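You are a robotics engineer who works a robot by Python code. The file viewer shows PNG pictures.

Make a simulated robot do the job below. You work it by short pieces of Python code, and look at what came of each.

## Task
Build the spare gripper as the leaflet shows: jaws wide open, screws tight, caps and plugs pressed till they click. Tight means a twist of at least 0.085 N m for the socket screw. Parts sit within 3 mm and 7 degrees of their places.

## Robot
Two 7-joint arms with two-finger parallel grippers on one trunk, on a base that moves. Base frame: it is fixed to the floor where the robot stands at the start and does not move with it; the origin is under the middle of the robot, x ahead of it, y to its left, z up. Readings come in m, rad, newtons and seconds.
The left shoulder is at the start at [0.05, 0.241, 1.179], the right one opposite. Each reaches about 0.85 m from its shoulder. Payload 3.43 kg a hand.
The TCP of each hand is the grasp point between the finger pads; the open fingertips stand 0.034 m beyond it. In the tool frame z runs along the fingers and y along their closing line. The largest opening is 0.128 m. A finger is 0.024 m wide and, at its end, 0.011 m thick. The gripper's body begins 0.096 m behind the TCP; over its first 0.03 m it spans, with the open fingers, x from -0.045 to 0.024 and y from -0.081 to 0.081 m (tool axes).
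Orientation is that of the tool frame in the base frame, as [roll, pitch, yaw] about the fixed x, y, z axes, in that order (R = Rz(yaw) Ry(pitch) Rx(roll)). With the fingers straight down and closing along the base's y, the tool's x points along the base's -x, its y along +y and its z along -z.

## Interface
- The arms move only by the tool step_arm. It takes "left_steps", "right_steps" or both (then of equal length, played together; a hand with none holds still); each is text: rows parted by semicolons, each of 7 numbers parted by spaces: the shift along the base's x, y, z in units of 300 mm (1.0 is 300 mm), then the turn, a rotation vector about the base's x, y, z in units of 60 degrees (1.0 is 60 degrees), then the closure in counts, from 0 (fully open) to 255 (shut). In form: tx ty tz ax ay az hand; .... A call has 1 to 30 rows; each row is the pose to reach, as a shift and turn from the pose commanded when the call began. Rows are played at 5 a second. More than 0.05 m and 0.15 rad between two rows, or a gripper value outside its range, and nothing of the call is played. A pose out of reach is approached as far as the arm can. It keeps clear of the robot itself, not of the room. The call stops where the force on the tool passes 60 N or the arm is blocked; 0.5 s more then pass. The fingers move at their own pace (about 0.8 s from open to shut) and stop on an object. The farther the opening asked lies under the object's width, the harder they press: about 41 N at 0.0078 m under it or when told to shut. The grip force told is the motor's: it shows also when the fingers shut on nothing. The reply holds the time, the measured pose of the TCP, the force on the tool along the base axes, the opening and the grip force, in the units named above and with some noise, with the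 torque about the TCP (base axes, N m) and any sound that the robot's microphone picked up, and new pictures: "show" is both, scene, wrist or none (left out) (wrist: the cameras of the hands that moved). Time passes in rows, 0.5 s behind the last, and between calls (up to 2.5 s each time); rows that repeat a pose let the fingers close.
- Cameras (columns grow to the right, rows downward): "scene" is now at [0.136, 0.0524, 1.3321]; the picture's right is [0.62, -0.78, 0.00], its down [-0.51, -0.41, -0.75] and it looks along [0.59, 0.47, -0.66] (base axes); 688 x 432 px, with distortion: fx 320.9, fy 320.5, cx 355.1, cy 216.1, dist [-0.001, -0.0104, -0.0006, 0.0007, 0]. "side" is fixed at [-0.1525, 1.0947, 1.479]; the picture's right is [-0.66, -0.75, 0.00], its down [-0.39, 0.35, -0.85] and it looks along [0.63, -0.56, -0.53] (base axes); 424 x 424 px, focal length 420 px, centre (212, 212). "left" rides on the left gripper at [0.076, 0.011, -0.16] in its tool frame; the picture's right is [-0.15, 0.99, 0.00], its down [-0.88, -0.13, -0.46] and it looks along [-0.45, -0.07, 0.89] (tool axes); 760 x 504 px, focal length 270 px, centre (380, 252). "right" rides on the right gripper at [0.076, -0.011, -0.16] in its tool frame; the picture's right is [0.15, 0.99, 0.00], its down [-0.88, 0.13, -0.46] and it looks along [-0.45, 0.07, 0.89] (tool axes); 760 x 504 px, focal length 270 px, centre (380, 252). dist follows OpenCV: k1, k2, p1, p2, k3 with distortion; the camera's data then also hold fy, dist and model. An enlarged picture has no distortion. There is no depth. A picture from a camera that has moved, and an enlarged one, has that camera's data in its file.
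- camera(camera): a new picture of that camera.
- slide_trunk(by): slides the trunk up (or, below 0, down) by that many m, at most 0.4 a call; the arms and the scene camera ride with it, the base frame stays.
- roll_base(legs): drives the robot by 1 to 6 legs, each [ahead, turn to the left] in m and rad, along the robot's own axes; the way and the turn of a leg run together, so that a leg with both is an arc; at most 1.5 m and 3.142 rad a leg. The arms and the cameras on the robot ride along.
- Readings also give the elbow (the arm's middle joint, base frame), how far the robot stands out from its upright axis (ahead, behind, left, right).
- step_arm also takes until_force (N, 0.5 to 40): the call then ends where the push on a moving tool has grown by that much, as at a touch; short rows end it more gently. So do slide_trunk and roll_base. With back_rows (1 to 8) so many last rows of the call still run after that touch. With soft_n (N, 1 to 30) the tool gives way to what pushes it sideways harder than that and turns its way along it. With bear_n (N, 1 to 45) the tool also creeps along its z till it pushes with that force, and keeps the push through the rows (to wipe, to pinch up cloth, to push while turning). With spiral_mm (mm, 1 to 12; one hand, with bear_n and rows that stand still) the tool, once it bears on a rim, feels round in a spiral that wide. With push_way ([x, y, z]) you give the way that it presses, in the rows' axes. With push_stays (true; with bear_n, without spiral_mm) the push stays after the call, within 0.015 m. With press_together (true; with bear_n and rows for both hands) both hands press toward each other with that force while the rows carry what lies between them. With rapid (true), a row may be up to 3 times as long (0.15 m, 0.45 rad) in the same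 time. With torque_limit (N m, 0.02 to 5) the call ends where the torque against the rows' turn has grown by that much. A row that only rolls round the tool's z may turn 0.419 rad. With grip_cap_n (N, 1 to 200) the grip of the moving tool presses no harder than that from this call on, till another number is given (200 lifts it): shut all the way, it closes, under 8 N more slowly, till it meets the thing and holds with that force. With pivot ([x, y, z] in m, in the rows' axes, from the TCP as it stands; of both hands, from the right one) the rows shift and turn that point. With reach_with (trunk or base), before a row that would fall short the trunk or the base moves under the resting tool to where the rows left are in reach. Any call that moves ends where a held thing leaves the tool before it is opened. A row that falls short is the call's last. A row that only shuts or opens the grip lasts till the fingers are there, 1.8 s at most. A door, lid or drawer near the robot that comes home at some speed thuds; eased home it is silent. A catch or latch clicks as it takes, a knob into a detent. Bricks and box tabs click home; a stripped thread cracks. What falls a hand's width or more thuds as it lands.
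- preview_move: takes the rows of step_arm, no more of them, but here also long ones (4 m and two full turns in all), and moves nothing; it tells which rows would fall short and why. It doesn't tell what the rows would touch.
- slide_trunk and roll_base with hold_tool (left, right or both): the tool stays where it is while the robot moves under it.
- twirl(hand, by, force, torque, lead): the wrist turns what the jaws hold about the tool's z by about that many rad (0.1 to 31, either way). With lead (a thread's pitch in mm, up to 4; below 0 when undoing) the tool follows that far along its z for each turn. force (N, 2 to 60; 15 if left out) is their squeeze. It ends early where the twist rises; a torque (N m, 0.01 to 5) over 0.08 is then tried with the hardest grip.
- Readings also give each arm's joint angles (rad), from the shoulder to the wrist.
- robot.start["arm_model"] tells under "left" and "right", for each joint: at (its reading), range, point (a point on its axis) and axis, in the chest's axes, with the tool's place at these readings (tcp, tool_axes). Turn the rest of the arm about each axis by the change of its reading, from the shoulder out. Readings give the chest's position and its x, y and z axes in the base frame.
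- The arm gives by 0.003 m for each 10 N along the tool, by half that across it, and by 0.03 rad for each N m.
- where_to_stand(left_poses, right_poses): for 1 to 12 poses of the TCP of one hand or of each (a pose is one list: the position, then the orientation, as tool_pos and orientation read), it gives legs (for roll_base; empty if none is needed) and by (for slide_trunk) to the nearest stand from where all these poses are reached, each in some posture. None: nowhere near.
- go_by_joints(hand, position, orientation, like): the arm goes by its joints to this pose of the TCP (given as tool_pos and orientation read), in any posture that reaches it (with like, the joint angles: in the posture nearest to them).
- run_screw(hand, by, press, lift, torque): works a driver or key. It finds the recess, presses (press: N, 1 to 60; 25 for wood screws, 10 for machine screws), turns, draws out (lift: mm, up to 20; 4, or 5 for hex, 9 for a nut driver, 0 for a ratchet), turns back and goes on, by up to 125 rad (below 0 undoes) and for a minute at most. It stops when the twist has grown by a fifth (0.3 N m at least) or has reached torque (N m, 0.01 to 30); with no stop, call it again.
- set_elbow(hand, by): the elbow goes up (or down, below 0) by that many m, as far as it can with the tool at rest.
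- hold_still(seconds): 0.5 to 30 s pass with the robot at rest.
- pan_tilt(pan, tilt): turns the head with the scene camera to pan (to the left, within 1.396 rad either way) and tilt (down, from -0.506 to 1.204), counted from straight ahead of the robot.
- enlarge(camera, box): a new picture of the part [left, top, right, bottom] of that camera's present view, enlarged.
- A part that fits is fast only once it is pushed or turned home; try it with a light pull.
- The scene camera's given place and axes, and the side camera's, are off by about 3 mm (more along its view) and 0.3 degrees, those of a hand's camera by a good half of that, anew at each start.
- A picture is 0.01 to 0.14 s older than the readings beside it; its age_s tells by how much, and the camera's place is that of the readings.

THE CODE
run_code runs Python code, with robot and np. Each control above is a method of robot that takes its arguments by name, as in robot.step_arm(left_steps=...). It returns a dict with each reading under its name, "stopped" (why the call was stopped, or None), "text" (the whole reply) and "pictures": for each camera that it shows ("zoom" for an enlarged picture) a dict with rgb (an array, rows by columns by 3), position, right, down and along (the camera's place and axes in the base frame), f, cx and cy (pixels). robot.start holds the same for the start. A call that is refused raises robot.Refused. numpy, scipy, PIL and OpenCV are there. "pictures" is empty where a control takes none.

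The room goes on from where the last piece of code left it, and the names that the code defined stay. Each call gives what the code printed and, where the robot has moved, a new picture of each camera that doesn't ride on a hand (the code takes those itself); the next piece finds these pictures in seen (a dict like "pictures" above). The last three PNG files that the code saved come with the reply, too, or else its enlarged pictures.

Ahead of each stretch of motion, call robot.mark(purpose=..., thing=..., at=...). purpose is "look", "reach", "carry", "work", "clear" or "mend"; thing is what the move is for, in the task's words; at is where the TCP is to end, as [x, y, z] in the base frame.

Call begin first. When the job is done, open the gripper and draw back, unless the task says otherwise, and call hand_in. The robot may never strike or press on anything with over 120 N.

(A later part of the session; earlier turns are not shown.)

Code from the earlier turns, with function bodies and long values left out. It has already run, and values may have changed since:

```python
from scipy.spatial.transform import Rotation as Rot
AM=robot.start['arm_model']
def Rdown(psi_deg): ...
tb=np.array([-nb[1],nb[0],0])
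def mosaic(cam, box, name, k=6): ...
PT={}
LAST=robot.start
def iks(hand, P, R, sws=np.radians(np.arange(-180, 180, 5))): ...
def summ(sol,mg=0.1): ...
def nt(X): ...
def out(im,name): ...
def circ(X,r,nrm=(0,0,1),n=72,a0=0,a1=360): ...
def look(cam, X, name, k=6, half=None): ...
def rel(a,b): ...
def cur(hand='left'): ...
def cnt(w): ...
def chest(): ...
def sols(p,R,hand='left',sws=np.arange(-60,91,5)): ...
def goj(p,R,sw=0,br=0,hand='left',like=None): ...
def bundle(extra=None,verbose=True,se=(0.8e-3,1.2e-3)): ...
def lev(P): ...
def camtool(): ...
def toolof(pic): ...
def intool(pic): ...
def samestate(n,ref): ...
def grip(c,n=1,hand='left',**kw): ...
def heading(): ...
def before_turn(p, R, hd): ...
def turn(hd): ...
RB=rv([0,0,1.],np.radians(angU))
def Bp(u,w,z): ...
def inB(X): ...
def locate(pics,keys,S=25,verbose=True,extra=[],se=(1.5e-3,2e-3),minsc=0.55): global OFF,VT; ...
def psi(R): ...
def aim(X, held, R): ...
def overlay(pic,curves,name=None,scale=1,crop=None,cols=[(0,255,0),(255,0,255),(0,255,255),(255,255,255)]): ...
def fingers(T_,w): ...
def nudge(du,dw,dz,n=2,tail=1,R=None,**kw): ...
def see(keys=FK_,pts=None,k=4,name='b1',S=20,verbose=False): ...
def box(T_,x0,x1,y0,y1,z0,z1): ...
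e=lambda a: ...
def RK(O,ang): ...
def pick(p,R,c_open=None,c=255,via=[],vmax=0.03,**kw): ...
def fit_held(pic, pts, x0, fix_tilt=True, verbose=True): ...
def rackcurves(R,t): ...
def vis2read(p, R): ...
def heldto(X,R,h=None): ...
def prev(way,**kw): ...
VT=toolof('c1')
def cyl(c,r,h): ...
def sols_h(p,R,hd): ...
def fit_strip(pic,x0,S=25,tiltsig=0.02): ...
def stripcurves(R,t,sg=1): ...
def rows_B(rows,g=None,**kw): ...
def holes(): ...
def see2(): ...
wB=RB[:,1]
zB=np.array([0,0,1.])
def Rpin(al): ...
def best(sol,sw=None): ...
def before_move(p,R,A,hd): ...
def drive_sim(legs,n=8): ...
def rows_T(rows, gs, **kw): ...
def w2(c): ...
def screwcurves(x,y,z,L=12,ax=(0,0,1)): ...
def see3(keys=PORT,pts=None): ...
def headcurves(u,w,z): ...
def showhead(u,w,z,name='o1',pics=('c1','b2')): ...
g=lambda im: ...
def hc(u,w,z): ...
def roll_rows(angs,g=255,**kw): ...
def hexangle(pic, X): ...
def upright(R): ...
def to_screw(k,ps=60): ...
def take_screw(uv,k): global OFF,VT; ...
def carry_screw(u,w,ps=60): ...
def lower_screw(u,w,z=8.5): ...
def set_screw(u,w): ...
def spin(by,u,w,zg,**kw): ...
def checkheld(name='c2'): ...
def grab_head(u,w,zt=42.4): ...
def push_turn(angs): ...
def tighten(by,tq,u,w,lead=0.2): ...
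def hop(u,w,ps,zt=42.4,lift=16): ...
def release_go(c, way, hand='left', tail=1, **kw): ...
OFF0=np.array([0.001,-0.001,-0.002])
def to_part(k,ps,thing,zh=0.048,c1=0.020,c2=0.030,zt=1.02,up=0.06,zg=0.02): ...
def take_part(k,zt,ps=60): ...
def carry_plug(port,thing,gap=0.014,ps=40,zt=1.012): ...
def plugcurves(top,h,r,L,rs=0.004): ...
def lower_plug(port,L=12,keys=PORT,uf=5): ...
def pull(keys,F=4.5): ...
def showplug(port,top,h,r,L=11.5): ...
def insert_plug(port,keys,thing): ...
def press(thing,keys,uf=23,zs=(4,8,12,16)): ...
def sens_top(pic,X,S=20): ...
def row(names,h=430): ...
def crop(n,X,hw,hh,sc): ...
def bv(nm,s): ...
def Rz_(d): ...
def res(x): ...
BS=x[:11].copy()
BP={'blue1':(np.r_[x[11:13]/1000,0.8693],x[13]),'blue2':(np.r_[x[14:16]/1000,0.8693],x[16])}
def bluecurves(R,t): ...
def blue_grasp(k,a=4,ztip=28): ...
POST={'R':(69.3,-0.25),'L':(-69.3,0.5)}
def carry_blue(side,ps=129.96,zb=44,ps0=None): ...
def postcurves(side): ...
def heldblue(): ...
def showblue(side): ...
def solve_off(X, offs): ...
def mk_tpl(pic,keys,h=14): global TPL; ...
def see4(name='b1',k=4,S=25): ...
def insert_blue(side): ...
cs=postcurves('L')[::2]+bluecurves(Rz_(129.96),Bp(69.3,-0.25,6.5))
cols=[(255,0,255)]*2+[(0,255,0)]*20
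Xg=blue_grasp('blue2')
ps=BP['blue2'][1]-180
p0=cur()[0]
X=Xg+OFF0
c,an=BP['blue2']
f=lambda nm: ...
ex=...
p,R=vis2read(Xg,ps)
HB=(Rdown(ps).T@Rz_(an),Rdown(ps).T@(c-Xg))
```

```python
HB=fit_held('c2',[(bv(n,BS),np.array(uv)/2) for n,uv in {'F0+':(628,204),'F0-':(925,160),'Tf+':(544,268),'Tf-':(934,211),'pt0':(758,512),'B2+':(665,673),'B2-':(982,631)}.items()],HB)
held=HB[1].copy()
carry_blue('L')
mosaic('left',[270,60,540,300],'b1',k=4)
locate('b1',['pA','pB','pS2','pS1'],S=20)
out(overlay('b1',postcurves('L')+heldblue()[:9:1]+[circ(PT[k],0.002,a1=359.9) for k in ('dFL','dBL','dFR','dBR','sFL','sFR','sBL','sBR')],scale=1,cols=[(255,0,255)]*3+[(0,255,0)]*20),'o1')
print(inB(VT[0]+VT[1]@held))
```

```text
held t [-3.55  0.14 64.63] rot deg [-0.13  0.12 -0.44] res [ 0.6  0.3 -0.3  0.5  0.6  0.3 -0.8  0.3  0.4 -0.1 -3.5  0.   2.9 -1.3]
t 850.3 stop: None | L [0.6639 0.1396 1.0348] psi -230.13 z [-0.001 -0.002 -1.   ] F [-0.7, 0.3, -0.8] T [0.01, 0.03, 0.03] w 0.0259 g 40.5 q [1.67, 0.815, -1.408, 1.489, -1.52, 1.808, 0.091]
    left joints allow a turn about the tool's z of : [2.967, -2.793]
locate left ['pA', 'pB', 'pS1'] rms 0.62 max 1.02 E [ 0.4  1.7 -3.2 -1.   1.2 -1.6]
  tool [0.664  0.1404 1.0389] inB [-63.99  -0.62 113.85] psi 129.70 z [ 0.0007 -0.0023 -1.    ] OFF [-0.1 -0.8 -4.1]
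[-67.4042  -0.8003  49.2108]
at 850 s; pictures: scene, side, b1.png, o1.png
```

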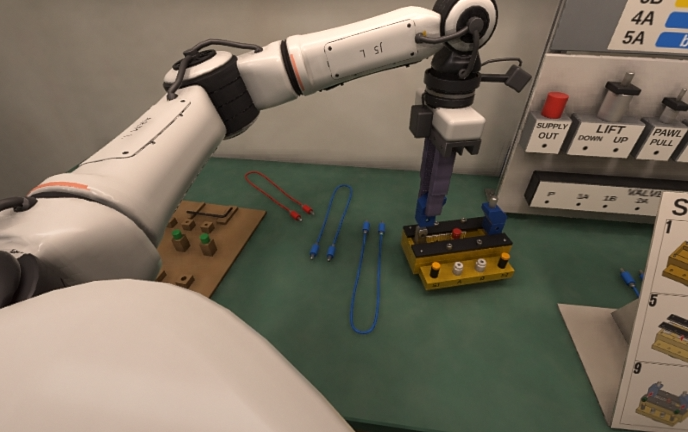

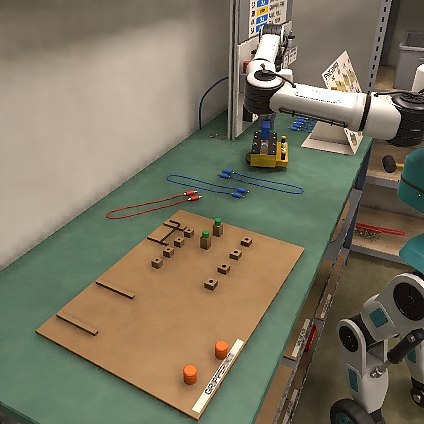

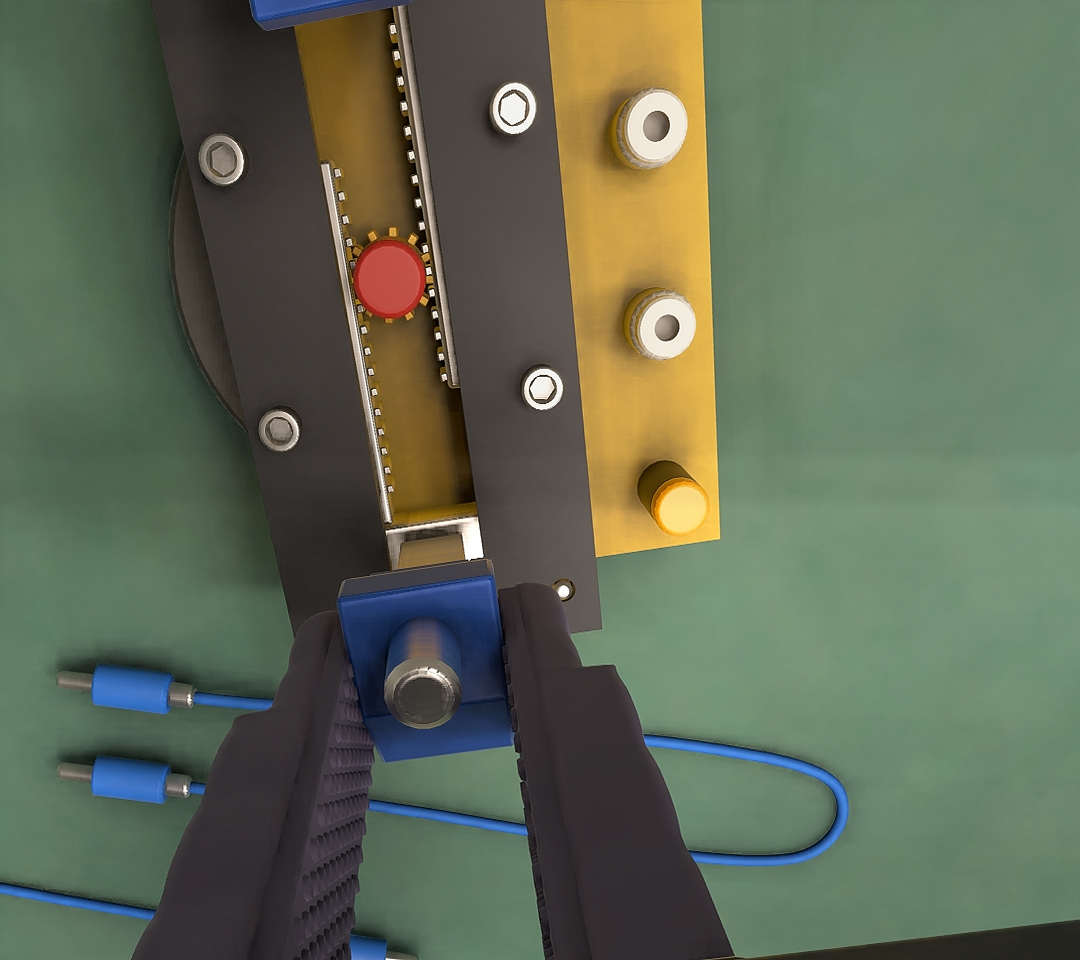

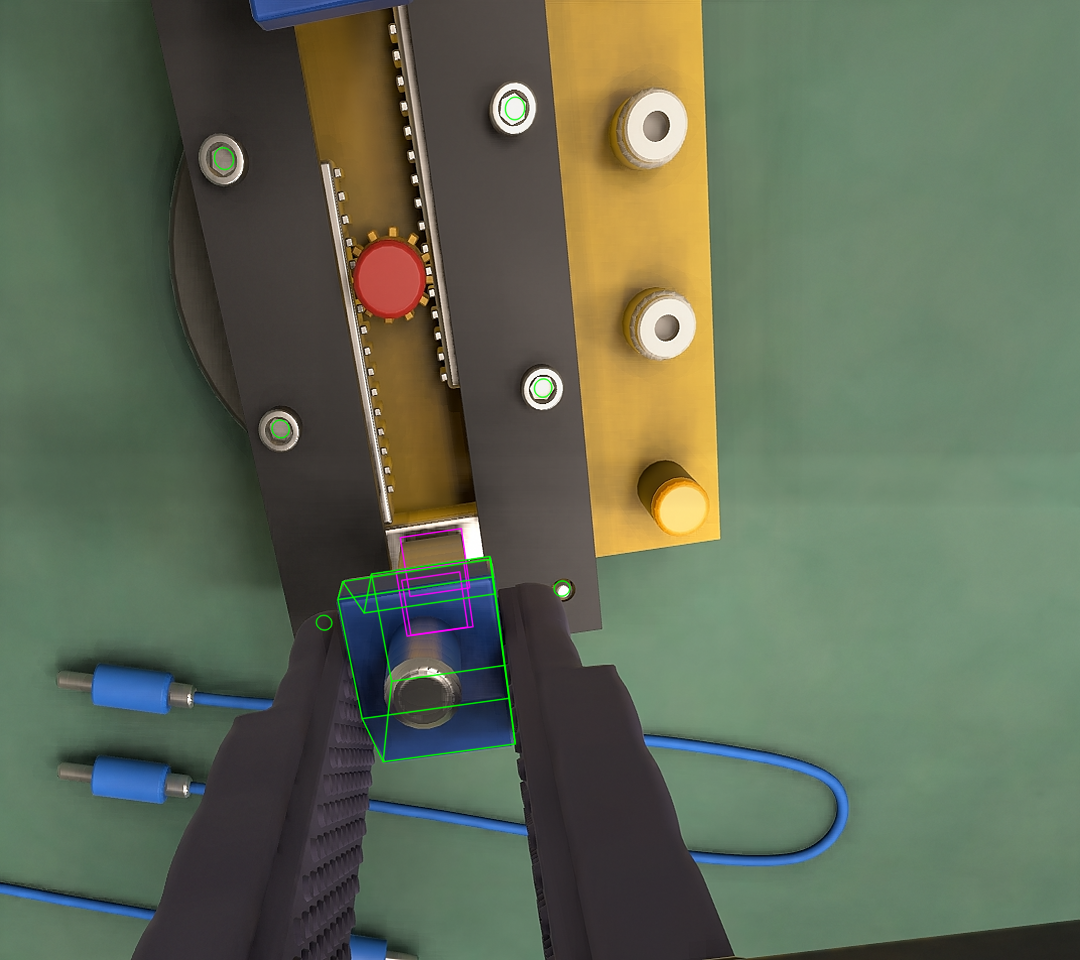

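```python
locate('b1',['pA','pB','pS1'],S=20,extra=[('b1',PT[k],np.array(uv),k) for k,uv in dict(dFL=(563.7,591.3),sFL=(542.8,388.3),sFR=(513.8,108.7),sBL=(279.2,429.2),sBR=(221.4,159.4)).items()])
print(inB(VT[0]+VT[1]@held)); mk_tpl('b1',['dFL','sFL','sFR','sBL','sBR','pA','pB','pS1'],h=18)
showblue('L')
```

```text
locate left ['dFL', 'sFL', 'sFR', 'sBL', 'sBR', 'pA', 'pB', 'pS1'] rms 0.84 max 1.72 E [ 0.8  1.4 -2.1  0.3 -0.1 -0.3]
  tool [0.6638 0.1404 1.0376] inB [-64.07  -0.77 112.6 ] psi 129.59 z [ 0.0018 -0.0032 -1.    ] OFF [ 0.1 -0.8 -2.8]
[-67.3995  -0.9291  47.9507]
locate scene ['pA', 'pB'] rms 0.01 max 0.02 E [-0.5 -0.1  0.2  0.2 -0.6 -0. ]
locate side ['pA', 'pB'] rms 0.10 max 0.11 E [-0.   0.   0.  -0.2  0.1  0.1]
at 850 s; pictures: b2.png, b3.png, o1.png
```

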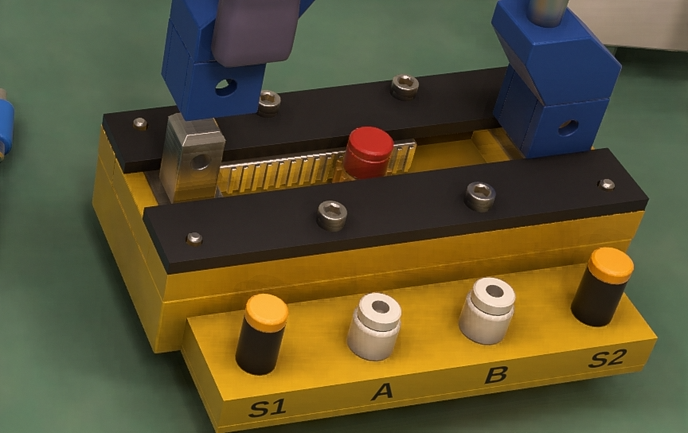

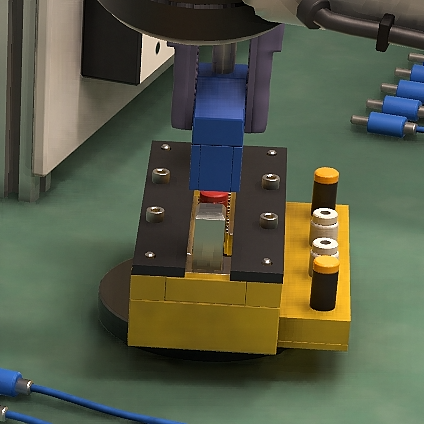

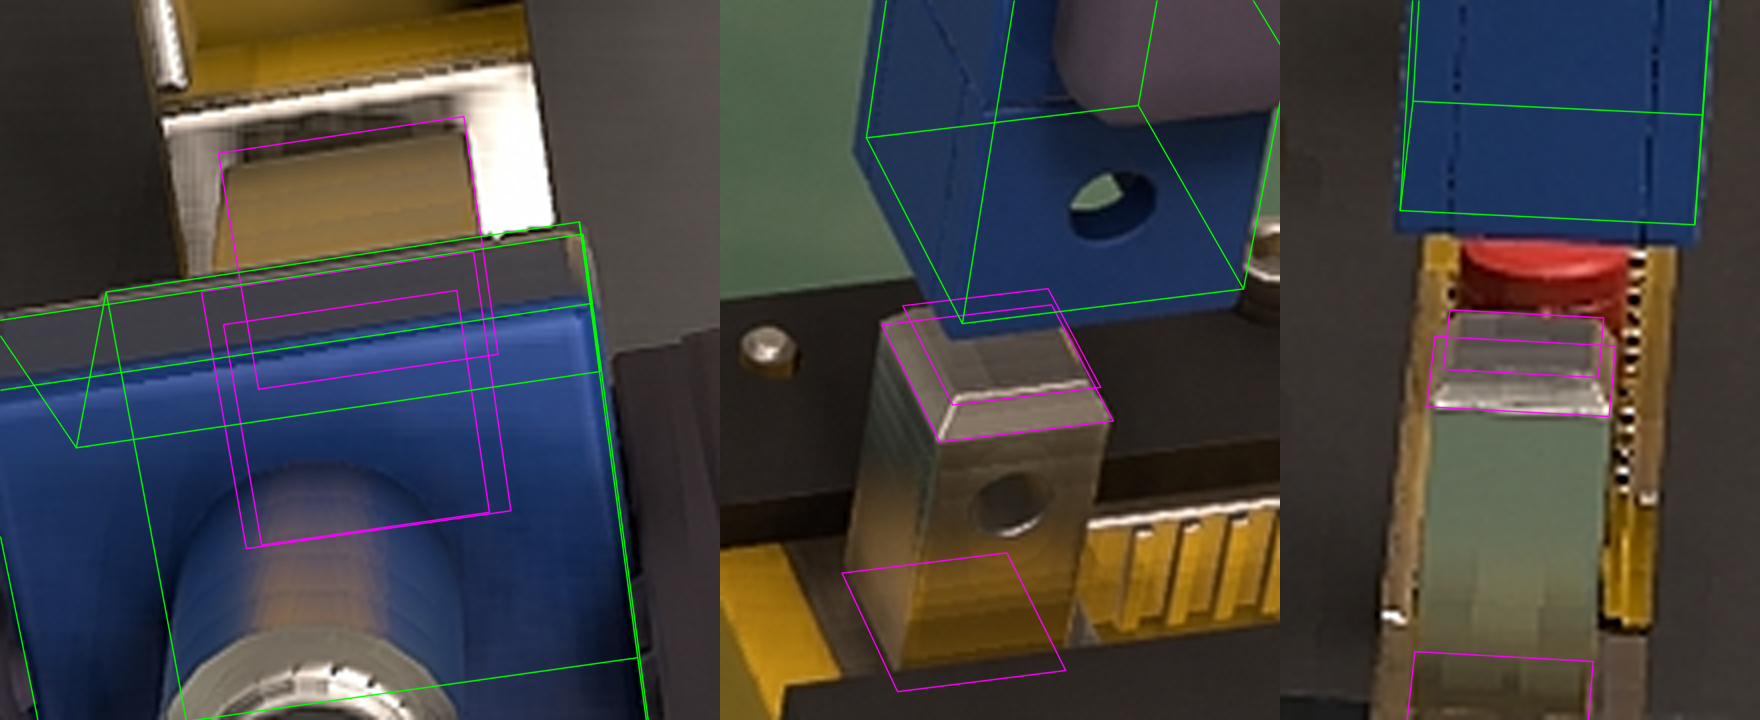

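```python
X=VT[0]+VT[1]@held
d,fr=solve_off(X,[('b2',-11/4,15/4,0.5),('b3',-1/6,21/6,0.5),('b1',0,2,1.5)]); print(d,fr,inB(X)+d)
held=held+VT[1].T@RB@d/1000; HB=(HB[0],held.copy())
POST['L']=(-69.5,0.5)
insert_blue('L')
```

```text
[-0.8326  0.0001 -1.5738] [-0.3033 -0.0255 -0.1657 -0.2003  0.374  -0.5453] [-68.2321  -0.929   46.3768]
t 851.1 stop: None | L [0.6661 0.1436 1.0222] psi -230.36 z [ 0.    -0.003 -1.   ] F [0.7, -0.2, -1.4] T [-0.02, 0.04, 0.0] w 0.0259 g 41.0 q [1.648, 0.829, -1.414, 1.496, -1.534, 1.785, 0.08]
    left joints allow a turn about the tool's z of : [2.967, -2.793]
['dFL', 'sFL', 'sFR', 'sBL', 'sBR', 'pA', 'pB', 'pS1'] held at [-69.71   2.67  34.41] psi 129.59 z [ 0.0044  0.0005 -1.    ] read [-65.1   3.1  97.2]
t 853.5 stop: stopped in row 8 (left hand): the force on the tool changed by as much as was asked; the commanded pose now lies on the row's line, as far along as the tool got | L [0.6639 0.1406 0.9963] psi -230.36 z [-0.001 -0.002 -1.   ] F [-0.4, -0.1, -0.1] T [0.01, 0.02, 0.03] w 0.0259 g 40.8 q [1.599, 0.84, -1.428, 1.522, -1.56, 1.733, 0.091]
    left joints allow a turn about the tool's z of : [2.967, -2.793]
    stopped in row 8 (left hand) : the force on the tool changed by as much as was asked; the commanded pose now lies on the row's line, as far along as the tool got
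['dFL', 'pA', 'pB', 'pS1'] held at [-69.83   0.67   6.44] psi 129.71 z [ 0.0028  0.0002 -1.    ] read [-64.2  -0.5  71.3]
at 854 s; pictures: scene, side, b1.png
```

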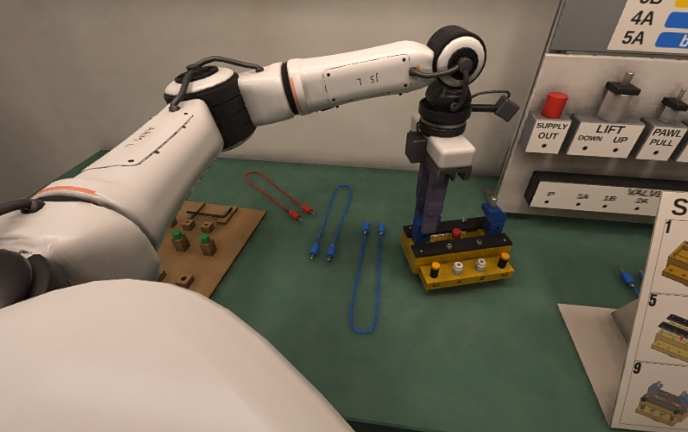

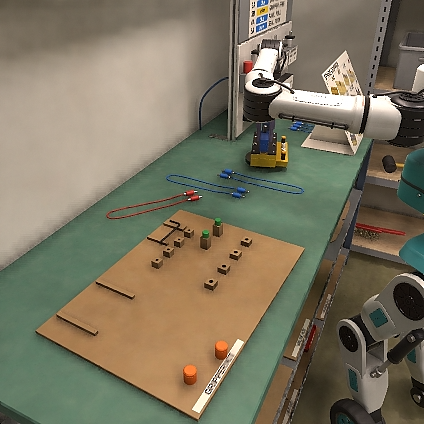

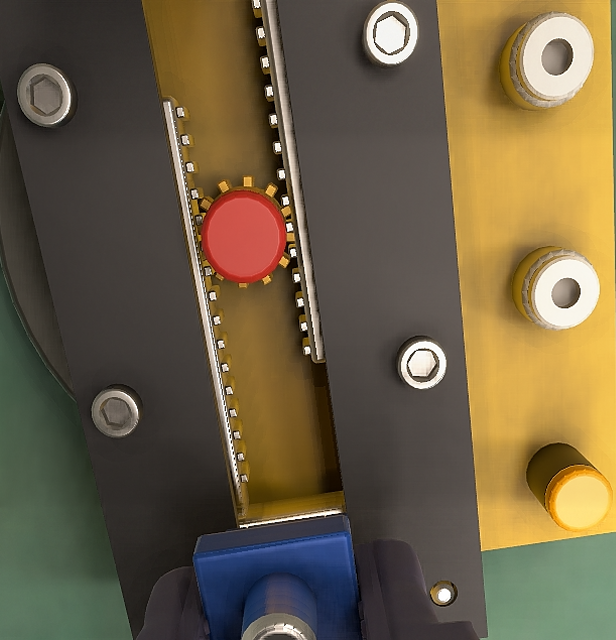

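```python
look('side',(PT['gr1']+PT['gr2'])/2-[0,0,0.015],'k3',k=6); look('scene',(PT['gr1']+PT['gr2'])/2-[0,0,0.015],'k2')
cs=[]
for k in ('gr1','gr2'): cs+=[circ(PT[k]-[0,0,0.0007],0.0075,a1=359.9),circ(PT[k]-[0,0,0.014],0.0075,a1=359.9)]
X=(PT['gr1']+PT['gr2'])/2-[0,0,0.015]
out(np.hstack([overlay('k3',cs,scale=4,crop=(X,100,100)),overlay('k2',cs,scale=4,crop=(X,150,100))]),'o1')
def Rpick(phi,be,flip):
    b=np.radians(be); z=e(phi)*np.sin(b)-zB*np.cos(b); x=-e(phi)*np.cos(b)-zB*np.sin(b)   # camera below
    if flip: x=-x
    return np.stack([x,np.cross(z,x),z],1)
def Rplace(al,flip):
    R=Rpin(al); return R@np.diag([-1.,-1,1]) if flip else R
for flip in (0,1):
    for al in (30,):
        for u in (69.4,-69.4):
            R=Rplace(al,flip); s=sols(Bp(u,-25,15)-0.036*R[:,2],R); print('place',flip,al,u,summ(s),[np.round(x[3],2) for x in s if x[0]==0 and x[1]==0 and x[2]==1])
        for phi in (20,50,80,112,140,170):
            R=Rpick(phi,90-al,flip); s=sols(PT['gr2']-0.036*R[:,2],R); print('  pick',flip,phi,summ(s),[np.round(x[3],2) for x in s if x[0]==0 and x[1]==0 and x[2]==1])
```

```text
place 0 30 69.4  s0w1:[-15,55] s0w0:[-15,55] [array([ 1.57,  0.31, -1.57,  1.29, -2.06,  1.76,  1.91])]
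place 0 30 -69.4  s0w1:[0,45] s0w0:[0,45] [array([ 1.57,  0.72, -1.57,  1.93, -2.01,  1.87,  2.13])]
  pick 0 20  []
  pick 0 50  []
  pick 0 80  s1w1:[35,70] s1w0:[35,45] []
  pick 0 112  s1w1:[35,65] s1w0:[35,35] []
  pick 0 140  s1w1:[60,70] s1w0:[60,70] []
  pick 0 170  []
place 1 30 69.4  s0w1:[-15,55] s0w0:[-15,55] [array([ 1.57,  0.31, -1.57,  1.29, -2.06,  1.76, -1.23])]
place 1 30 -69.4  s0w1:[0,45] s0w0:[0,45] [array([ 1.57,  0.72, -1.57,  1.93, -2.01,  1.87, -1.01])]
  pick 1 20  []
  pick 1 50  []
  pick 1 80  s1w1:[35,45] s1w0:[35,70] []
  pick 1 112  s1w1:[35,35] s1w0:[35,65] []
  pick 1 140  s1w1:[60,70] s1w0:[60,70] []
  pick 1 170  []
at 854 s; pictures: k3.png, k2.png, o1.png
```

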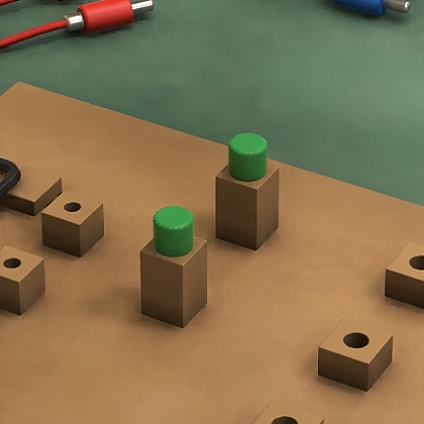

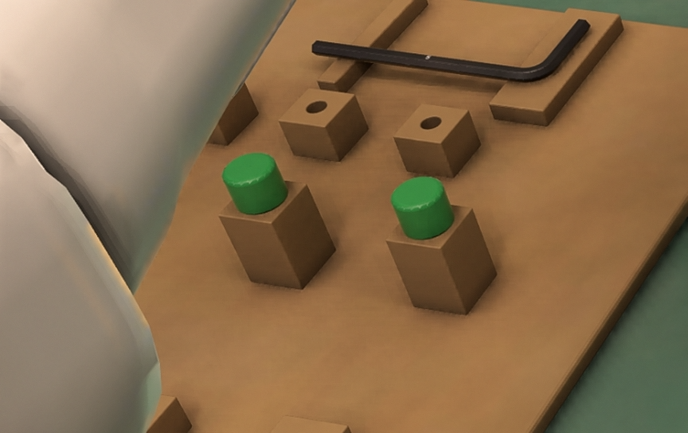

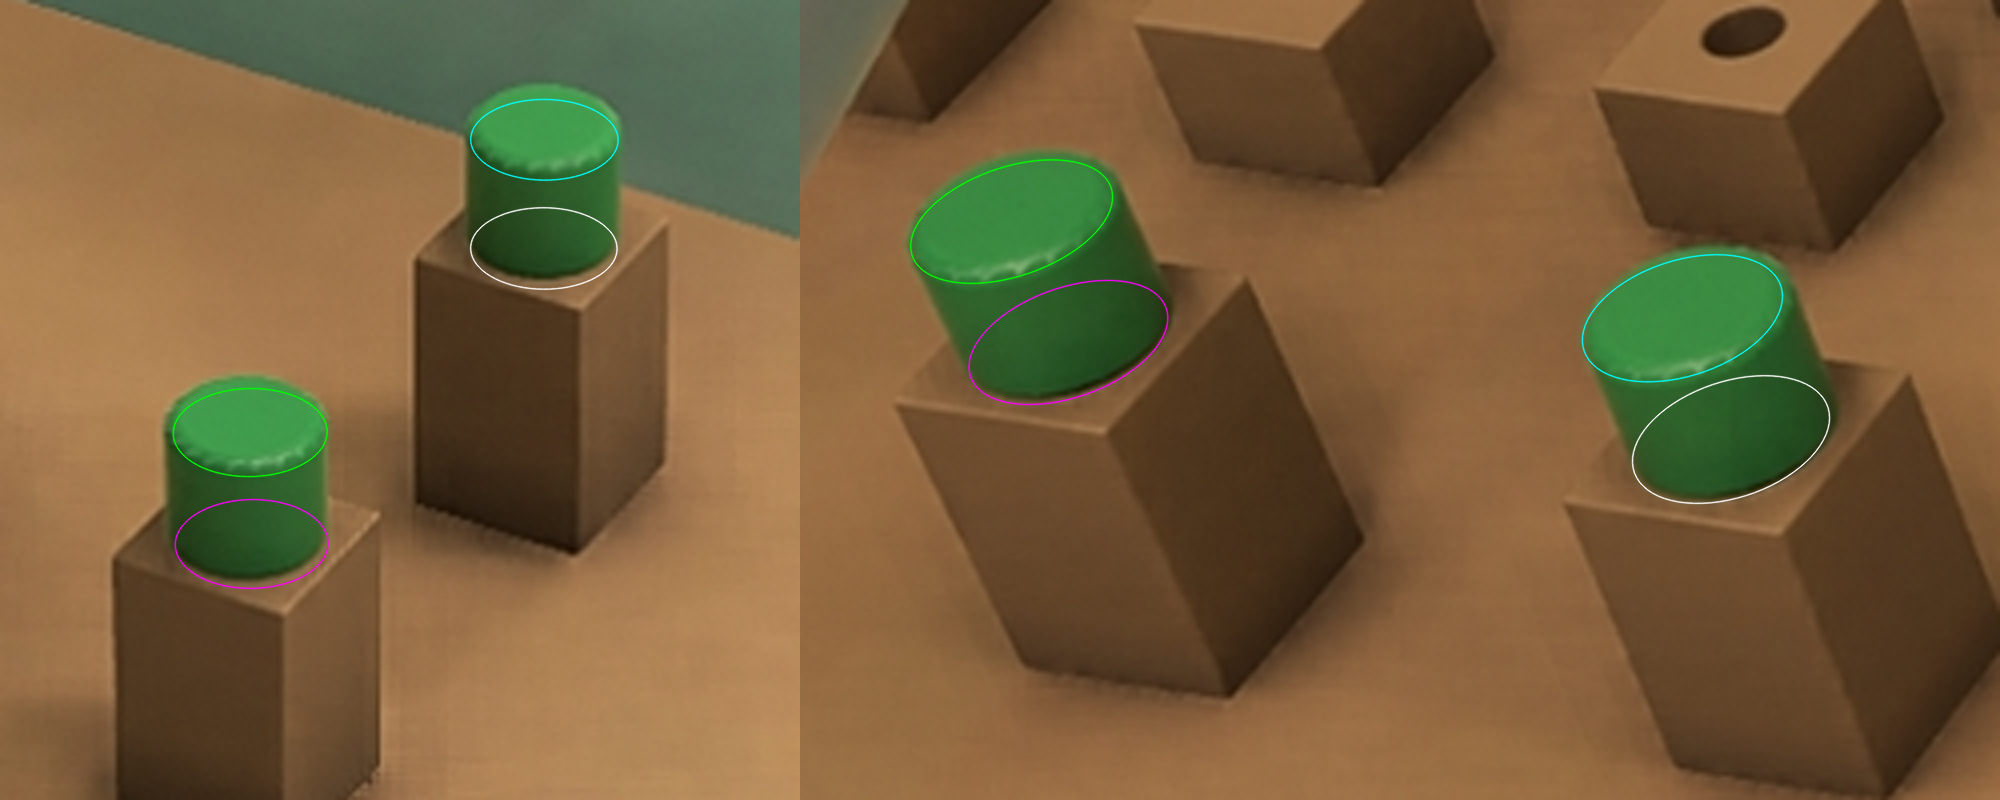

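```python
for j in robot.start['arm_model']['left']['joints'] if 'joints' in robot.start['arm_model']['left'] else []: print(j)
print(robot.start['arm_model']['left'].keys() if hasattr(robot.start['arm_model']['left'],'keys') else '')
print(chest(), LAST['trunk travel left (down, up)'])
```

```text
dict_keys(['at', 'range', 'point', 'axis', 'slides', 'tcp', 'tool_axes'])
(array([0.0906, 0.0094, 1.1741]), array([[ 0.9604,  0.2787, -0.0001],
       [-0.2787,  0.9604, -0.0001],
       [ 0.0001,  0.0001,  1.    ]])) [-0.344, 0.057]
at 854 s; pictures: none, as the robot has not moved
```

```python
print(np.round(AM['left']['range'],2).tolist())
def sols2(p,R,dz=0,dh=0,sws=np.arange(-60,91,5)):
    pc,Rc=chest(); pc=pc+[0,0,dz]; Rc=Rz_(dh)@Rc
    return iks('left',Rc.T@(np.array(p)-pc),Rc.T@R,np.radians(sws))
for al in (30,45):
  for dz in (0,-0.1,-0.2):
    for phi in (50,65,80,95,112,130):
        R=Rpick(phi,90-al,1); s=sols2(PT['gr2']-0.036*R[:,2],R,dz)
        b=[x for x in s if x[2]==1]; b=max(b,key=lambda x:x[4]) if b else None
        print(al,dz,phi,summ(s),(round(b[0]),np.round(b[3],2),round(b[4],2)) if b else '')
```

```text
[[-1.15, 2.97], [-0.4, 2.57], [-2.57, 2.57], [0.03, 2.51], [-2.86, 2.86], [-2.01, 2.01], [-3.0, 3.0]]
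30 0 50  
30 0 65  
30 0 80  s1w1:[35,45] s1w0:[35,70] (35, array([-0.58,  1.9 , -0.11,  2.36, -2.33,  1.85,  2.77]), np.float64(0.15))
30 0 95  s1w1:[35,40] s1w0:[35,65] (35, array([-0.81,  1.97,  0.18,  2.16, -2.04,  1.87,  2.86]), np.float64(0.14))
30 0 112  s1w1:[35,35] s1w0:[35,65] (35, array([-0.97,  2.01,  0.37,  1.89, -1.8 ,  1.9 ,  2.89]), np.float64(0.1))
30 0 130  s1w1:[45,70] s1w0:[45,70] (65, array([-0.96,  2.39,  0.02,  1.59, -1.26,  1.58,  2.84]), np.float64(0.16))
30 -0.1 50  
30 -0.1 65  
30 -0.1 80  (30, array([ 0.05,  2.01, -0.37,  2.47, -2.13,  1.91,  2.53]), np.float64(0.05))
30 -0.1 95  s1w1:[40,60] s1w0:[40,60] (50, array([-0.33,  2.31, -0.15,  2.25, -1.74,  1.69,  2.74]), np.float64(0.25))
30 -0.1 112  s1w1:[45,60] s1w0:[45,60] (50, array([-0.49,  2.3 , -0.03,  1.98, -1.53,  1.78,  2.76]), np.float64(0.23))
30 -0.1 130  s1w1:[50,60] s1w0:[50,60] (55, array([-0.64,  2.34, -0.01,  1.67, -1.3 ,  1.82,  2.76]), np.float64(0.19))
30 -0.2 50  
30 -0.2 65  
30 -0.2 80  (30, array([ 0.32,  2.19, -0.27,  2.43, -1.88,  1.91,  2.27]), np.float64(0.08))
30 -0.2 95  s1w1:[45,50] s1w0:[45,50] (45, array([-0.01,  2.37, -0.14,  2.22, -1.63,  1.83,  2.46]), np.float64(0.18))
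30 -0.2 112  s1w1:[50,50] s1w0:[50,50] (50, array([-0.22,  2.41, -0.08,  1.95, -1.44,  1.89,  2.54]), np.float64(0.12))
30 -0.2 130  (60, array([-0.41,  2.5 , -0.13,  1.65, -1.21,  1.9 ,  2.56]), np.float64(0.07))
45 0 50  
45 0 65  (-25, array([-0.75,  0.85,  0.74,  2.49, -2.84,  1.93,  1.48]), np.float64(0.02))
45 0 80  s1w1:[10,65] s1w0:[10,65] (10, array([ 1.34,  1.78, -1.65,  2.37, -2.35,  1.85,  2.28]), np.float64(0.15))
45 0 95  s1w1:[15,65] s1w0:[15,65] (30, array([-0.15,  1.9 , -0.31,  2.2 , -1.98,  1.68,  2.64]), np.float64(0.31))
45 0 112  s1w1:[20,65] s1w0:[20,65] (30, array([-0.45,  1.91,  0.  ,  1.98, -1.77,  1.75,  2.75]), np.float64(0.25))
45 0 130  s1w1:[25,70] s1w0:[25,70] (60, array([-0.65,  2.3 , -0.15,  1.73, -1.26,  1.42,  2.79]), np.float64(0.21))
45 -0.1 50  
45 -0.1 65  
45 -0.1 80  s1w1:[15,50] s1w0:[15,50] (15, array([ 0.72,  1.96, -0.75,  2.39, -1.99,  1.85,  2.2 ]), np.float64(0.12))
45 -0.1 95  s1w1:[25,55] s1w0:[25,55] (35, array([ 0.1 ,  2.16, -0.33,  2.22, -1.71,  1.68,  2.47]), np.float64(0.29))
45 -0.1 112  s1w1:[30,55] s1w0:[30,55] (45, array([-0.17,  2.27, -0.22,  2.  , -1.47,  1.64,  2.6 ]), np.float64(0.3))
45 -0.1 130  s1w1:[35,60] s1w0:[35,60] (50, array([-0.34,  2.3 , -0.17,  1.75, -1.26,  1.68,  2.68]), np.float64(0.27))
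45 -0.2 50  (-20, array([ 1.71,  2.09, -1.03,  2.46, -1.92,  1.92,  1.28]), np.float64(0.05))
45 -0.2 65  s1w1:[5,30] s1w0:[5,30] (5, array([ 1.03,  2.12, -0.62,  2.4 , -1.82,  1.84,  1.71]), np.float64(0.11))
45 -0.2 80  s1w1:[20,40] s1w0:[20,40] (25, array([ 0.53,  2.24, -0.36,  2.29, -1.66,  1.76,  2.03]), np.float64(0.23))
45 -0.2 95  s1w1:[30,45] s1w0:[30,45] (35, array([ 0.24,  2.31, -0.23,  2.13, -1.52,  1.78,  2.24]), np.float64(0.23))
45 -0.2 112  s1w1:[40,45] s1w0:[40,45] (45, array([ 0.01,  2.4 , -0.19,  1.91, -1.34,  1.78,  2.39]), np.float64(0.17))
45 -0.2 130  s1w1:[50,50] s1w0:[50,50] (50, array([-0.18,  2.42, -0.17,  1.67, -1.18,  1.85,  2.5 ]), np.float64(0.15))
at 854 s; pictures: none, as the robot has not moved
```

```python
print('shoulder',nt(chest()[0]+chest()[1]@np.array(AM['left']['point'][1])),'gr2',nt(PT['gr2']),'gr1',nt(PT['gr1']))
for k in ('gr2','gr1'):
  for al in (30,45,60):
    for phi in range(-100,171,15):
        R=Rpick(phi,90-al,1); s=sols2(PT[k]-0.036*R[:,2],R,0,sws=np.arange(-20,71,5))
        s=[x for x in s if x[2]==1]
        mg=lambda q:np.minimum(q-np.array(AM['left']['range'])[:,0],np.array(AM['left']['range'])[:,1]-q)[:6].min()
        b=max(s,key=lambda x:mg(x[3])-abs(x[0])*0.002) if s else None
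        if b and mg(b[3])>0.08: print(k,al,phi,sorted(set(round(x[0]) for x in s if mg(x[3])>0.08))[::3],(round(b[0]),np.round(b[3],2).tolist(),round(mg(b[3]),2)))
```

```text
] (50, [-0.77, 2.19, 0.01, 2.16, -1.9, 1.65, 2.95], np.float64(0.35))
gr2 30 110 [35, 50, 65] (50, [-0.86, 2.21, 0.12, 1.93, -1.67, 1.68, 2.93], np.float64(0.29))
gr2 30 125 [40, 55, 70] (55, [-0.94, 2.27, 0.13, 1.68, -1.43, 1.68, 2.89], np.float64(0.21))
gr2 30 140 [55, 70] (60, [-1.04, 2.3, 0.13, 1.42, -1.21, 1.72, 2.84], np.float64(0.11))
gr2 45 -100 [10, 25, 40, 55, 70] (50, [-0.06, 1.78, -0.8, 0.89, -0.3, 1.74, -2.5], np.float64(0.27))
gr2 45 -85 [-15, 0, 15, 30, 45, 60] (50, [0.43, 1.88, -1.29, 1.08, -0.2, 1.55, -2.34], np.float64(0.45))
gr2 45 -70 [-20, -5, 10, 25, 40, 55, 70] (20, [1.37, 2.03, -1.75, 1.28, -0.59, 1.45, -1.9], np.float64(0.54))
gr2 45 -55 [-20, -5, 10, 25, 40, 55, 70] (25, [1.27, 2.18, -1.75, 1.49, -0.5, 1.19, -1.77], np.float64(0.38))
gr2 45 -40 [-20, -5, 10, 25, 40, 55, 70] (45, [0.89, 2.28, -1.72, 1.7, -0.08, 0.86, -1.9], np.float64(0.28))
gr2 45 -25 [20, 35, 50, 65] (60, [0.62, 2.36, -1.72, 1.91, 0.43, 0.63, -2.17], np.float64(0.2))
gr2 45 -10 [45, 60] (65, [0.52, 2.43, -1.71, 2.11, 0.96, 0.44, -2.49], np.float64(0.14))
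gr2 45 80 [5, 20, 35, 50, 65] (10, [1.34, 1.78, -1.65, 2.37, -2.35, 1.85, 2.28], np.float64(0.15))
gr2 45 95 [15, 30, 45, 60] (30, [-0.15, 1.9, -0.31, 2.2, -1.98, 1.68, 2.64], np.float64(0.31))
gr2 45 110 [20, 35, 50, 65] (45, [-0.46, 2.12, -0.14, 2.01, -1.65, 1.52, 2.78], np.float64(0.44))
gr2 45 125 [25, 40, 55, 70] (45, [-0.59, 2.11, -0.03, 1.8, -1.48, 1.59, 2.82], np.float64(0.42))
gr2 45 140 [25, 40, 55, 70] (50, [-0.7, 2.16, -0.0, 1.59, -1.27, 1.6, 2.84], np.float64(0.4))
gr2 45 155 [30, 45, 60] (55, [-0.8, 2.18, -0.0, 1.38, -1.07, 1.64, 2.86], np.float64(0.35))
gr2 45 170 [40, 55, 70] (55, [-0.9, 2.13, 0.06, 1.17, -0.95, 1.74, 2.92], np.float64(0.25))
gr2 60 -100 [-15, 0, 15, 30, 45, 60] (45, [0.31, 1.97, -1.04, 1.28, -0.5, 1.42, -2.33], np.float64(0.59))
gr2 60 -85 [-20, -5, 10, 25, 40, 55, 70] (25, [0.98, 1.98, -1.4, 1.39, -0.75, 1.42, -1.95], np.float64(0.58))
gr2 60 -70 [-20, -5, 10, 25, 40, 55, 70] (0, [1.65, 2.09, -1.68, 1.52, -1.09, 1.51, -1.54], np.float64(0.47))
gr2 60 -55 [-20, -5, 10, 25, 40, 55, 70] (0, [1.64, 2.21, -1.67, 1.66, -1.11, 1.37, -1.28], np.float64(0.36))
gr2 60 -40 [-20, -5, 10, 25, 40, 55, 70] (0, [1.63, 2.31, -1.66, 1.81, -1.19, 1.23, -1.0], np.float64(0.26))
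gr2 60 -25 [-20, -5, 10, 25, 40, 55, 70] (0, [1.63, 2.4, -1.66, 1.96, -1.31, 1.11, -0.67], np.float64(0.17))
gr2 60 -10 [-15, 0, 15, 30, 45, 60] (0, [1.62, 2.45, -1.67, 2.1, -1.5, 1.03, -0.28], np.float64(0.11))
gr2 60 5 [-5, 10, 25, 40, 55] (0, [1.62, 2.47, -1.68, 2.23, -1.73, 1.02, 0.16], np.float64(0.1))
gr2 60 20 [-20, -5, 10, 25, 40, 55] (0, [1.62, 2.43, -1.69, 2.32, -1.94, 1.09, 0.6], np.float64(0.13))
gr2 60 35 [-20, -5, 10, 25, 40, 55] (0, [1.63, 2.34, -1.7, 2.38, -2.1, 1.24, 1.02], np.float64(0.13))
gr2 60 50 [-20, -5, 10, 25, 40, 55] (0, [1.64, 2.21, -1.72, 2.39, -2.18, 1.43, 1.39], np.float64(0.12))
gr2 60 65 [-20, -5, 10, 25, 40, 55] (0, [1.65, 2.07, -1.73, 2.36, -2.18, 1.61, 1.71], np.float64(0.16))
gr2 60 80 [-10, 5, 20, 35, 50, 65] (0, [1.68, 1.93, -1.76, 2.27, -2.13, 1.76, 1.99], np.float64(0.24))
gr2 60 95 [0, 15, 30, 45, 60] (15, [0.84, 1.85, -1.06, 2.16, -1.91, 1.66, 2.33], np.float64(0.35))
gr2 60 110 [5, 20, 35, 50, 65] (30, [0.14, 1.96, -0.53, 2.02, -1.67, 1.51, 2.56], np.float64(0.49))
gr2 60 125 [10, 25, 40, 55, 70] (35, [-0.08, 2.0, -0.37, 1.88, -1.5, 1.51, 2.7], np.float64(0.5))
gr2 60 140 [10, 25, 40, 55, 70] (40, [-0.24, 2.04, -0.29, 1.73, -1.33, 1.5, 2.8], np.float64(0.51))
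gr2 60 155 [10, 25, 40, 55, 70] (45, [-0.34, 2.07, -0.27, 1.58, -1.15, 1.5, 2.89], np.float64(0.49))
gr2 60 170 [50, 65] (50, [-0.42, 2.1, -0.29, 1.44, -0.98, 1.5, 2.98], np.float64(0.47))
gr1 30 -55 [-20, -5, 10, 25, 40, 55, 70] (30, [1.53, 2.04, -2.1, 0.96, -0.22, 1.57, -2.08], np.float64(0.44))
gr1 30 -40 [-20, -5, 10, 25, 40, 55, 70] (70, [0.76, 2.06, -2.03, 1.29, 0.53, 1.32, -2.41], np.float64(0.51))
gr1 30 -25 [-20, 30, 45, 60] (70, [0.74, 2.2, -2.04, 1.58, 0.71, 1.07, -2.48], np.float64(0.37))
gr1 30 -10 [45, 60] (70, [0.72, 2.31, -2.05, 1.84, 1.0, 0.85, -2.65], np.float64(0.26))
gr1 30 5 [55, 70] (70, [0.69, 2.36, -2.05, 2.08, 1.47, 0.73, -2.98], np.float64(0.2))
gr1 30 20 [55, 70] (70, [0.64, 2.35, -2.0, 2.29, 2.05, 0.79, 2.9], np.float64(0.21))
gr1 30 80 [15, 30, 45, 60] (25, [0.83, 1.79, -1.47, 2.36, -2.62, 1.84, 2.46], np.float64(0.16))
gr1 30 95 [30, 45, 60] (50, [-0.5, 2.07, -0.3, 2.17, -2.08, 1.62, 2.85], np.float64(0.34))
gr1 30 110 [30, 45, 60] (55, [-0.68, 2.17, -0.15, 1.94, -1.76, 1.58, 2.86], np.float64(0.4))
gr1 30 125 [35, 50, 65] (55, [-0.81, 2.16, -0.03, 1.69, -1.55, 1.64, 2.81], np.float64(0.34))
gr1 30 140 [40, 55, 70] (55, [-0.96, 2.14, 0.09, 1.41, -1.38, 1.74, 2.77], np.float64(0.19))
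gr1 45 -85 [10, 25, 40, 55, 70] (45, [0.69, 1.74, -1.48, 0.71, -0.32, 1.79, -2.41], np.float64(0.22))
gr1 45 -70 [-20, -5, 10, 25, 40, 55, 70] (45, [0.89, 1.92, -1.69, 0.97, -0.22, 1.56, -2.23], np.float64(0.45))
gr1 45 -55 [-20, -5, 10, 25, 40, 55, 70] (40, [1.05, 2.09, -1.77, 1.22, -0.24, 1.32, -2.03], np.float64(0.47))
gr1 45 -40 [-20, -5, 10, 25, 40, 55, 70] (70, [0.49, 2.18, -1.75, 1.46, 0.39, 1.09, -2.28], np.float64(0.39))
gr1 45 -25 [10, 25, 40, 55, 70] (70, [0.51, 2.29, -1.79, 1.69, 0.55, 0.85, -2.27], np.float64(0.27))
gr1 45 -10 [45, 60] (70, [0.51, 2.38, -1.8, 1.91, 0.82, 0.62, -2.36], np.float64(0.18))
gr1 45 5 [60] (70, [0.48, 2.44, -1.77, 2.11, 1.33, 0.44, -2.67], np.float64(0.12))
gr1 45 65 [-20, -5, 10, 25, 40, 55, 70] (0, [1.74, 2.24, -1.97, 2.43, -2.62, 1.56, 1.68], np.float64(0.08))
gr1 45 80 [-10, 5, 20, 35, 50, 65] (0, [1.81, 2.04, -2.01, 2.34, -2.53, 1.81, 1.95], np.float64(0.18))
gr1 45 95 [5, 20, 35, 50, 65] (25, [0.57, 1.88, -1.01, 2.18, -2.13, 1.67, 2.44], np.float64(0.33))
gr1 45 110 [15, 30, 45, 60] (45, [-0.19, 2.07, -0.45, 2.0, -1.76, 1.47, 2.66], np.float64(0.5))
gr1 45 125 [20, 35, 50, 65] (45, [-0.37, 2.05, -0.28, 1.79, -1.58, 1.55, 2.71], np.float64(0.45))
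gr1 45 140 [25, 40, 55, 70] (50, [-0.55, 2.08, -0.19, 1.56, -1.36, 1.58, 2.73], np.float64(0.43))
gr1 45 155 [30, 45, 60] (60, [-0.72, 2.15, -0.19, 1.32, -1.09, 1.58, 2.72], np.float64(0.42))
gr1 45 170 [35, 50, 65] (60, [-0.86, 2.09, -0.08, 1.08, -0.96, 1.7, 2.76], np.float64(0.29))
gr1 60 -100 [-5, 10, 25, 40, 55, 70] (65, [-0.05, 1.98, -1.04, 1.03, -0.22, 1.5, -2.62], np.float64(0.51))
gr1 60 -85 [-20, -5, 10, 25, 40, 55, 70] (50, [0.44, 1.99, -1.29, 1.15, -0.38, 1.42, -2.31], np.float64(0.58))
gr1 60 -70 [-20, -5, 10, 25, 40, 55, 70] (15, [1.33, 2.06, -1.6, 1.28, -0.87, 1.48, -1.81], np.float64(0.51))
gr1 60 -55 [-20, -5, 10, 25, 40, 55, 70] (0, [1.64, 2.19, -1.66, 1.44, -1.09, 1.46, -1.46], np.float64(0.38))
gr1 60 -40 [-20, -5, 10, 25, 40, 55, 70] (0, [1.63, 2.3, -1.66, 1.6, -1.13, 1.31, -1.19], np.float64(0.27))
gr1 60 -25 [-20, -5, 10, 25, 40, 55, 70] (0, [1.63, 2.4, -1.65, 1.76, -1.23, 1.17, -0.87], np.float64(0.17))
gr1 60 -10 [-10, 5, 20, 35, 50, 65] (0, [1.62, 2.47, -1.66, 1.92, -1.38, 1.07, -0.51], np.float64(0.1))
gr1 60 35 [-15, 0, 15, 30, 45] (0, [1.62, 2.45, -1.68, 2.25, -2.01, 1.15, 0.78], np.float64(0.12))
gr1 60 50 [-20, -5, 10, 25, 40, 55] (0, [1.63, 2.35, -1.69, 2.28, -2.13, 1.31, 1.17], np.float64(0.22))
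gr1 60 65 [-20, -5, 10, 25, 40, 55] (0, [1.64, 2.22, -1.7, 2.27, -2.17, 1.49, 1.5], np.float64(0.24))
gr1 60 80 [-20, -5, 10, 25, 40, 55, 70] (0, [1.65, 2.09, -1.71, 2.21, -2.16, 1.66, 1.79], np.float64(0.31))
gr1 60 95 [-10, 5, 20, 35, 50, 65] (15, [1.09, 1.98, -1.33, 2.11, -1.96, 1.58, 2.15], np.float64(0.41))
gr1 60 110 [0, 15, 30, 45, 60] (30, [0.46, 2.0, -0.87, 1.98, -1.73, 1.46, 2.4], np.float64(0.54))
gr1 60 125 [5, 20, 35, 50, 65] (35, [0.19, 2.0, -0.67, 1.83, -1.56, 1.47, 2.55], np.float64(0.54))
gr1 60 140 [10, 25, 40, 55, 70] (40, [-0.02, 2.01, -0.54, 1.67, -1.39, 1.48, 2.66], np.float64(0.53))
gr1 60 155 [10, 25, 40, 55, 70] (45, [-0.18, 2.03, -0.46, 1.51, -1.21, 1.49, 2.75], np.float64(0.51))
gr1 60 170 [15, 30, 45, 60] (50, [-0.31, 2.04, -0.43, 1.35, -1.03, 1.52, 2.84], np.float64(0.49))
at 854 s; pictures: none, as the robot has not moved
```

```python
AL=28; PHI=-60
for k in ('gr1','gr2'): PT[k][2]=0.9135
def pin_tcp(al=AL,c1=-2.5,c2=-10):
    a=np.radians(al); return np.array([c1-12*np.cos(a)-36*np.sin(a), c2+12*np.sin(a)+36*np.cos(a)])/1000   # (s,h) of the TCP from the head's underside
def pin_grasp(k,phi=PHI):
    s,h=pin_tcp(); U=PT[k]-[0,0,0.014]; return U-s*zB-h*e(phi),Rpick(phi,90-AL,1)
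def pin_place(u,wU,z=19.1):
    s,h=pin_tcp(); return Bp(u,wU,z)+s*wB+h*zB,Rplace(AL,1)
for k in ('gr1','gr2'):
    p,R=pin_grasp(k); print(k,p,summ(sols(p,R)),summ(sols(p-0.04*R[:,2],R)),summ(sols(p+[0,0,0.08],R)))
for u in (69.4,-69.4):
    for wU in (-50,-12.8): p,R=pin_place(u,wU); print(u,wU,summ(sols(p,R)))
p0,R0=cur(); pg,Rg=pin_grasp('gr1'); pp,Rp=pin_place(69.4,-48)
prev([(np.r_[p0[:2],1.062],R0),(pg-0.06*Rg[:,2]+[0,0,0.05],Rg),(pg,Rg),(pg+[0,0,0.08],Rg),(pp+[0,0,0.06]-0.02*wB,Rp),(pp,Rp),pin_place(69.4,-12.8)])
```

```text
gr1 [0.4468 0.5905 0.9295]  s0w1:[-20,-5] s0w0:[-20,-5] s1w1:[-20,90] s1w0:[-20,15],[70,90]  s1w1:[20,70] s1w0:[20,20],[70,70]  s1w1:[-15,90] s1w0:[-15,10],[70,90]
gr2 [0.4661 0.534  0.9295]  s0w1:[-40,-10] s0w0:[-40,-10] s1w1:[-40,90] s1w0:[-40,15],[70,90]  s0w1:[-30,-15] s0w0:[-30,-15] s1w1:[-30,90] s1w0:[-30,15],[70,90]  s0w1:[-35,-25] s0w0:[-35,-25] s1w1:[-35,90] s1w0:[-35,10],[70,90]
69.4 -50  s0w1:[-10,55] s0w0:[-10,55]
69.4 -12.8  s0w1:[-15,50] s0w0:[-15,50]
-69.4 -50  s0w1:[0,50] s0w0:[0,50]
-69.4 -12.8  s0w1:[0,45] s0w0:[0,45]
every row is in reach
at 854 s; pictures: scene, side
```

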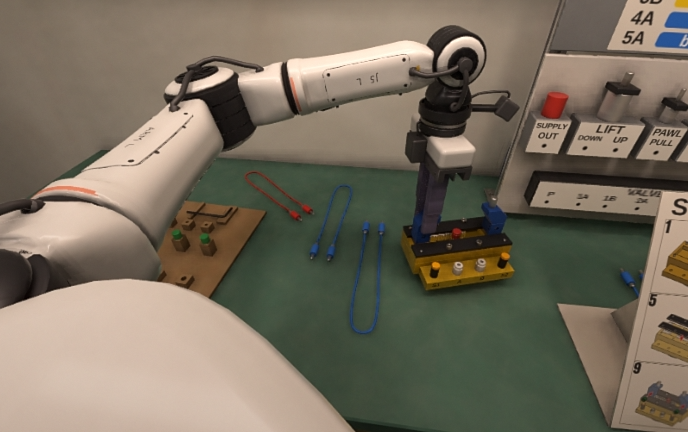

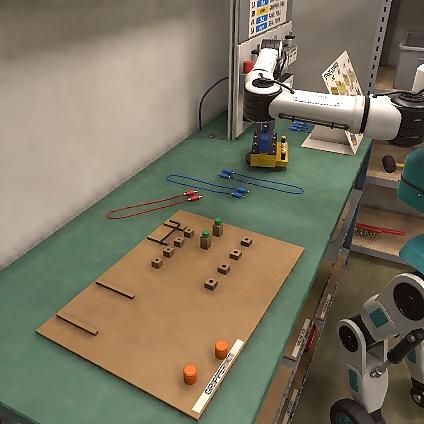

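```python
pg,Rg=pin_grasp('gr1',-52); p0,R0=cur()
robot.mark(purpose='reach',thing='green pin',at=[float(v) for v in pg])
X=pg+OFF0
from scipy.spatial.transform import Slerp
def mixR(Ra,Rb,s): return Rot.from_rotvec(s*Rot.from_matrix(Rb@Ra.T).as_rotvec()).as_matrix()@Ra
release_go(cnt(0.040),[(np.r_[p0[:2],1.062],None),(np.r_[(p0+0.07*tb)[:2],1.062],mixR(R0,Rg,0.1)),(X+[0,0,0.075],mixR(R0,Rg,0.95)),(X+[0,0,0.030],Rg)],rnd=0.025,grip2=cnt(0.030),gfrom=2)
look('left',PT['gr1']-[0,0,0.01],'c1',k=5); look('side',PT['gr1'],'k3'); look('scene',PT['gr1'],'k2')
cs=[]
for k in ('gr1','gr2'): cs+=[circ(PT[k]-[0,0,0.001],0.008,a1=359.9),circ(PT[k]-[0,0,0.0135],0.008,a1=359.9)]
out(overlay('c1',cs,scale=2),'o1')
```

```text
t 857.9 stop: None | L [0.4458 0.5907 0.9542] psi -231.80 z [ 0.547 -0.697 -0.464] F [0.5, 0.4, -0.4] T [0.01, 0.01, -0.02] w 0.0304 g 0.1 q [2.018, 2.21, -1.871, 1.033, -0.757, 1.695, -1.721]
    left joints allow a turn about the tool's z of : [1.396, -5.411]
at 858 s; pictures: scene, side, k3.png, k2.png, o1.png
```

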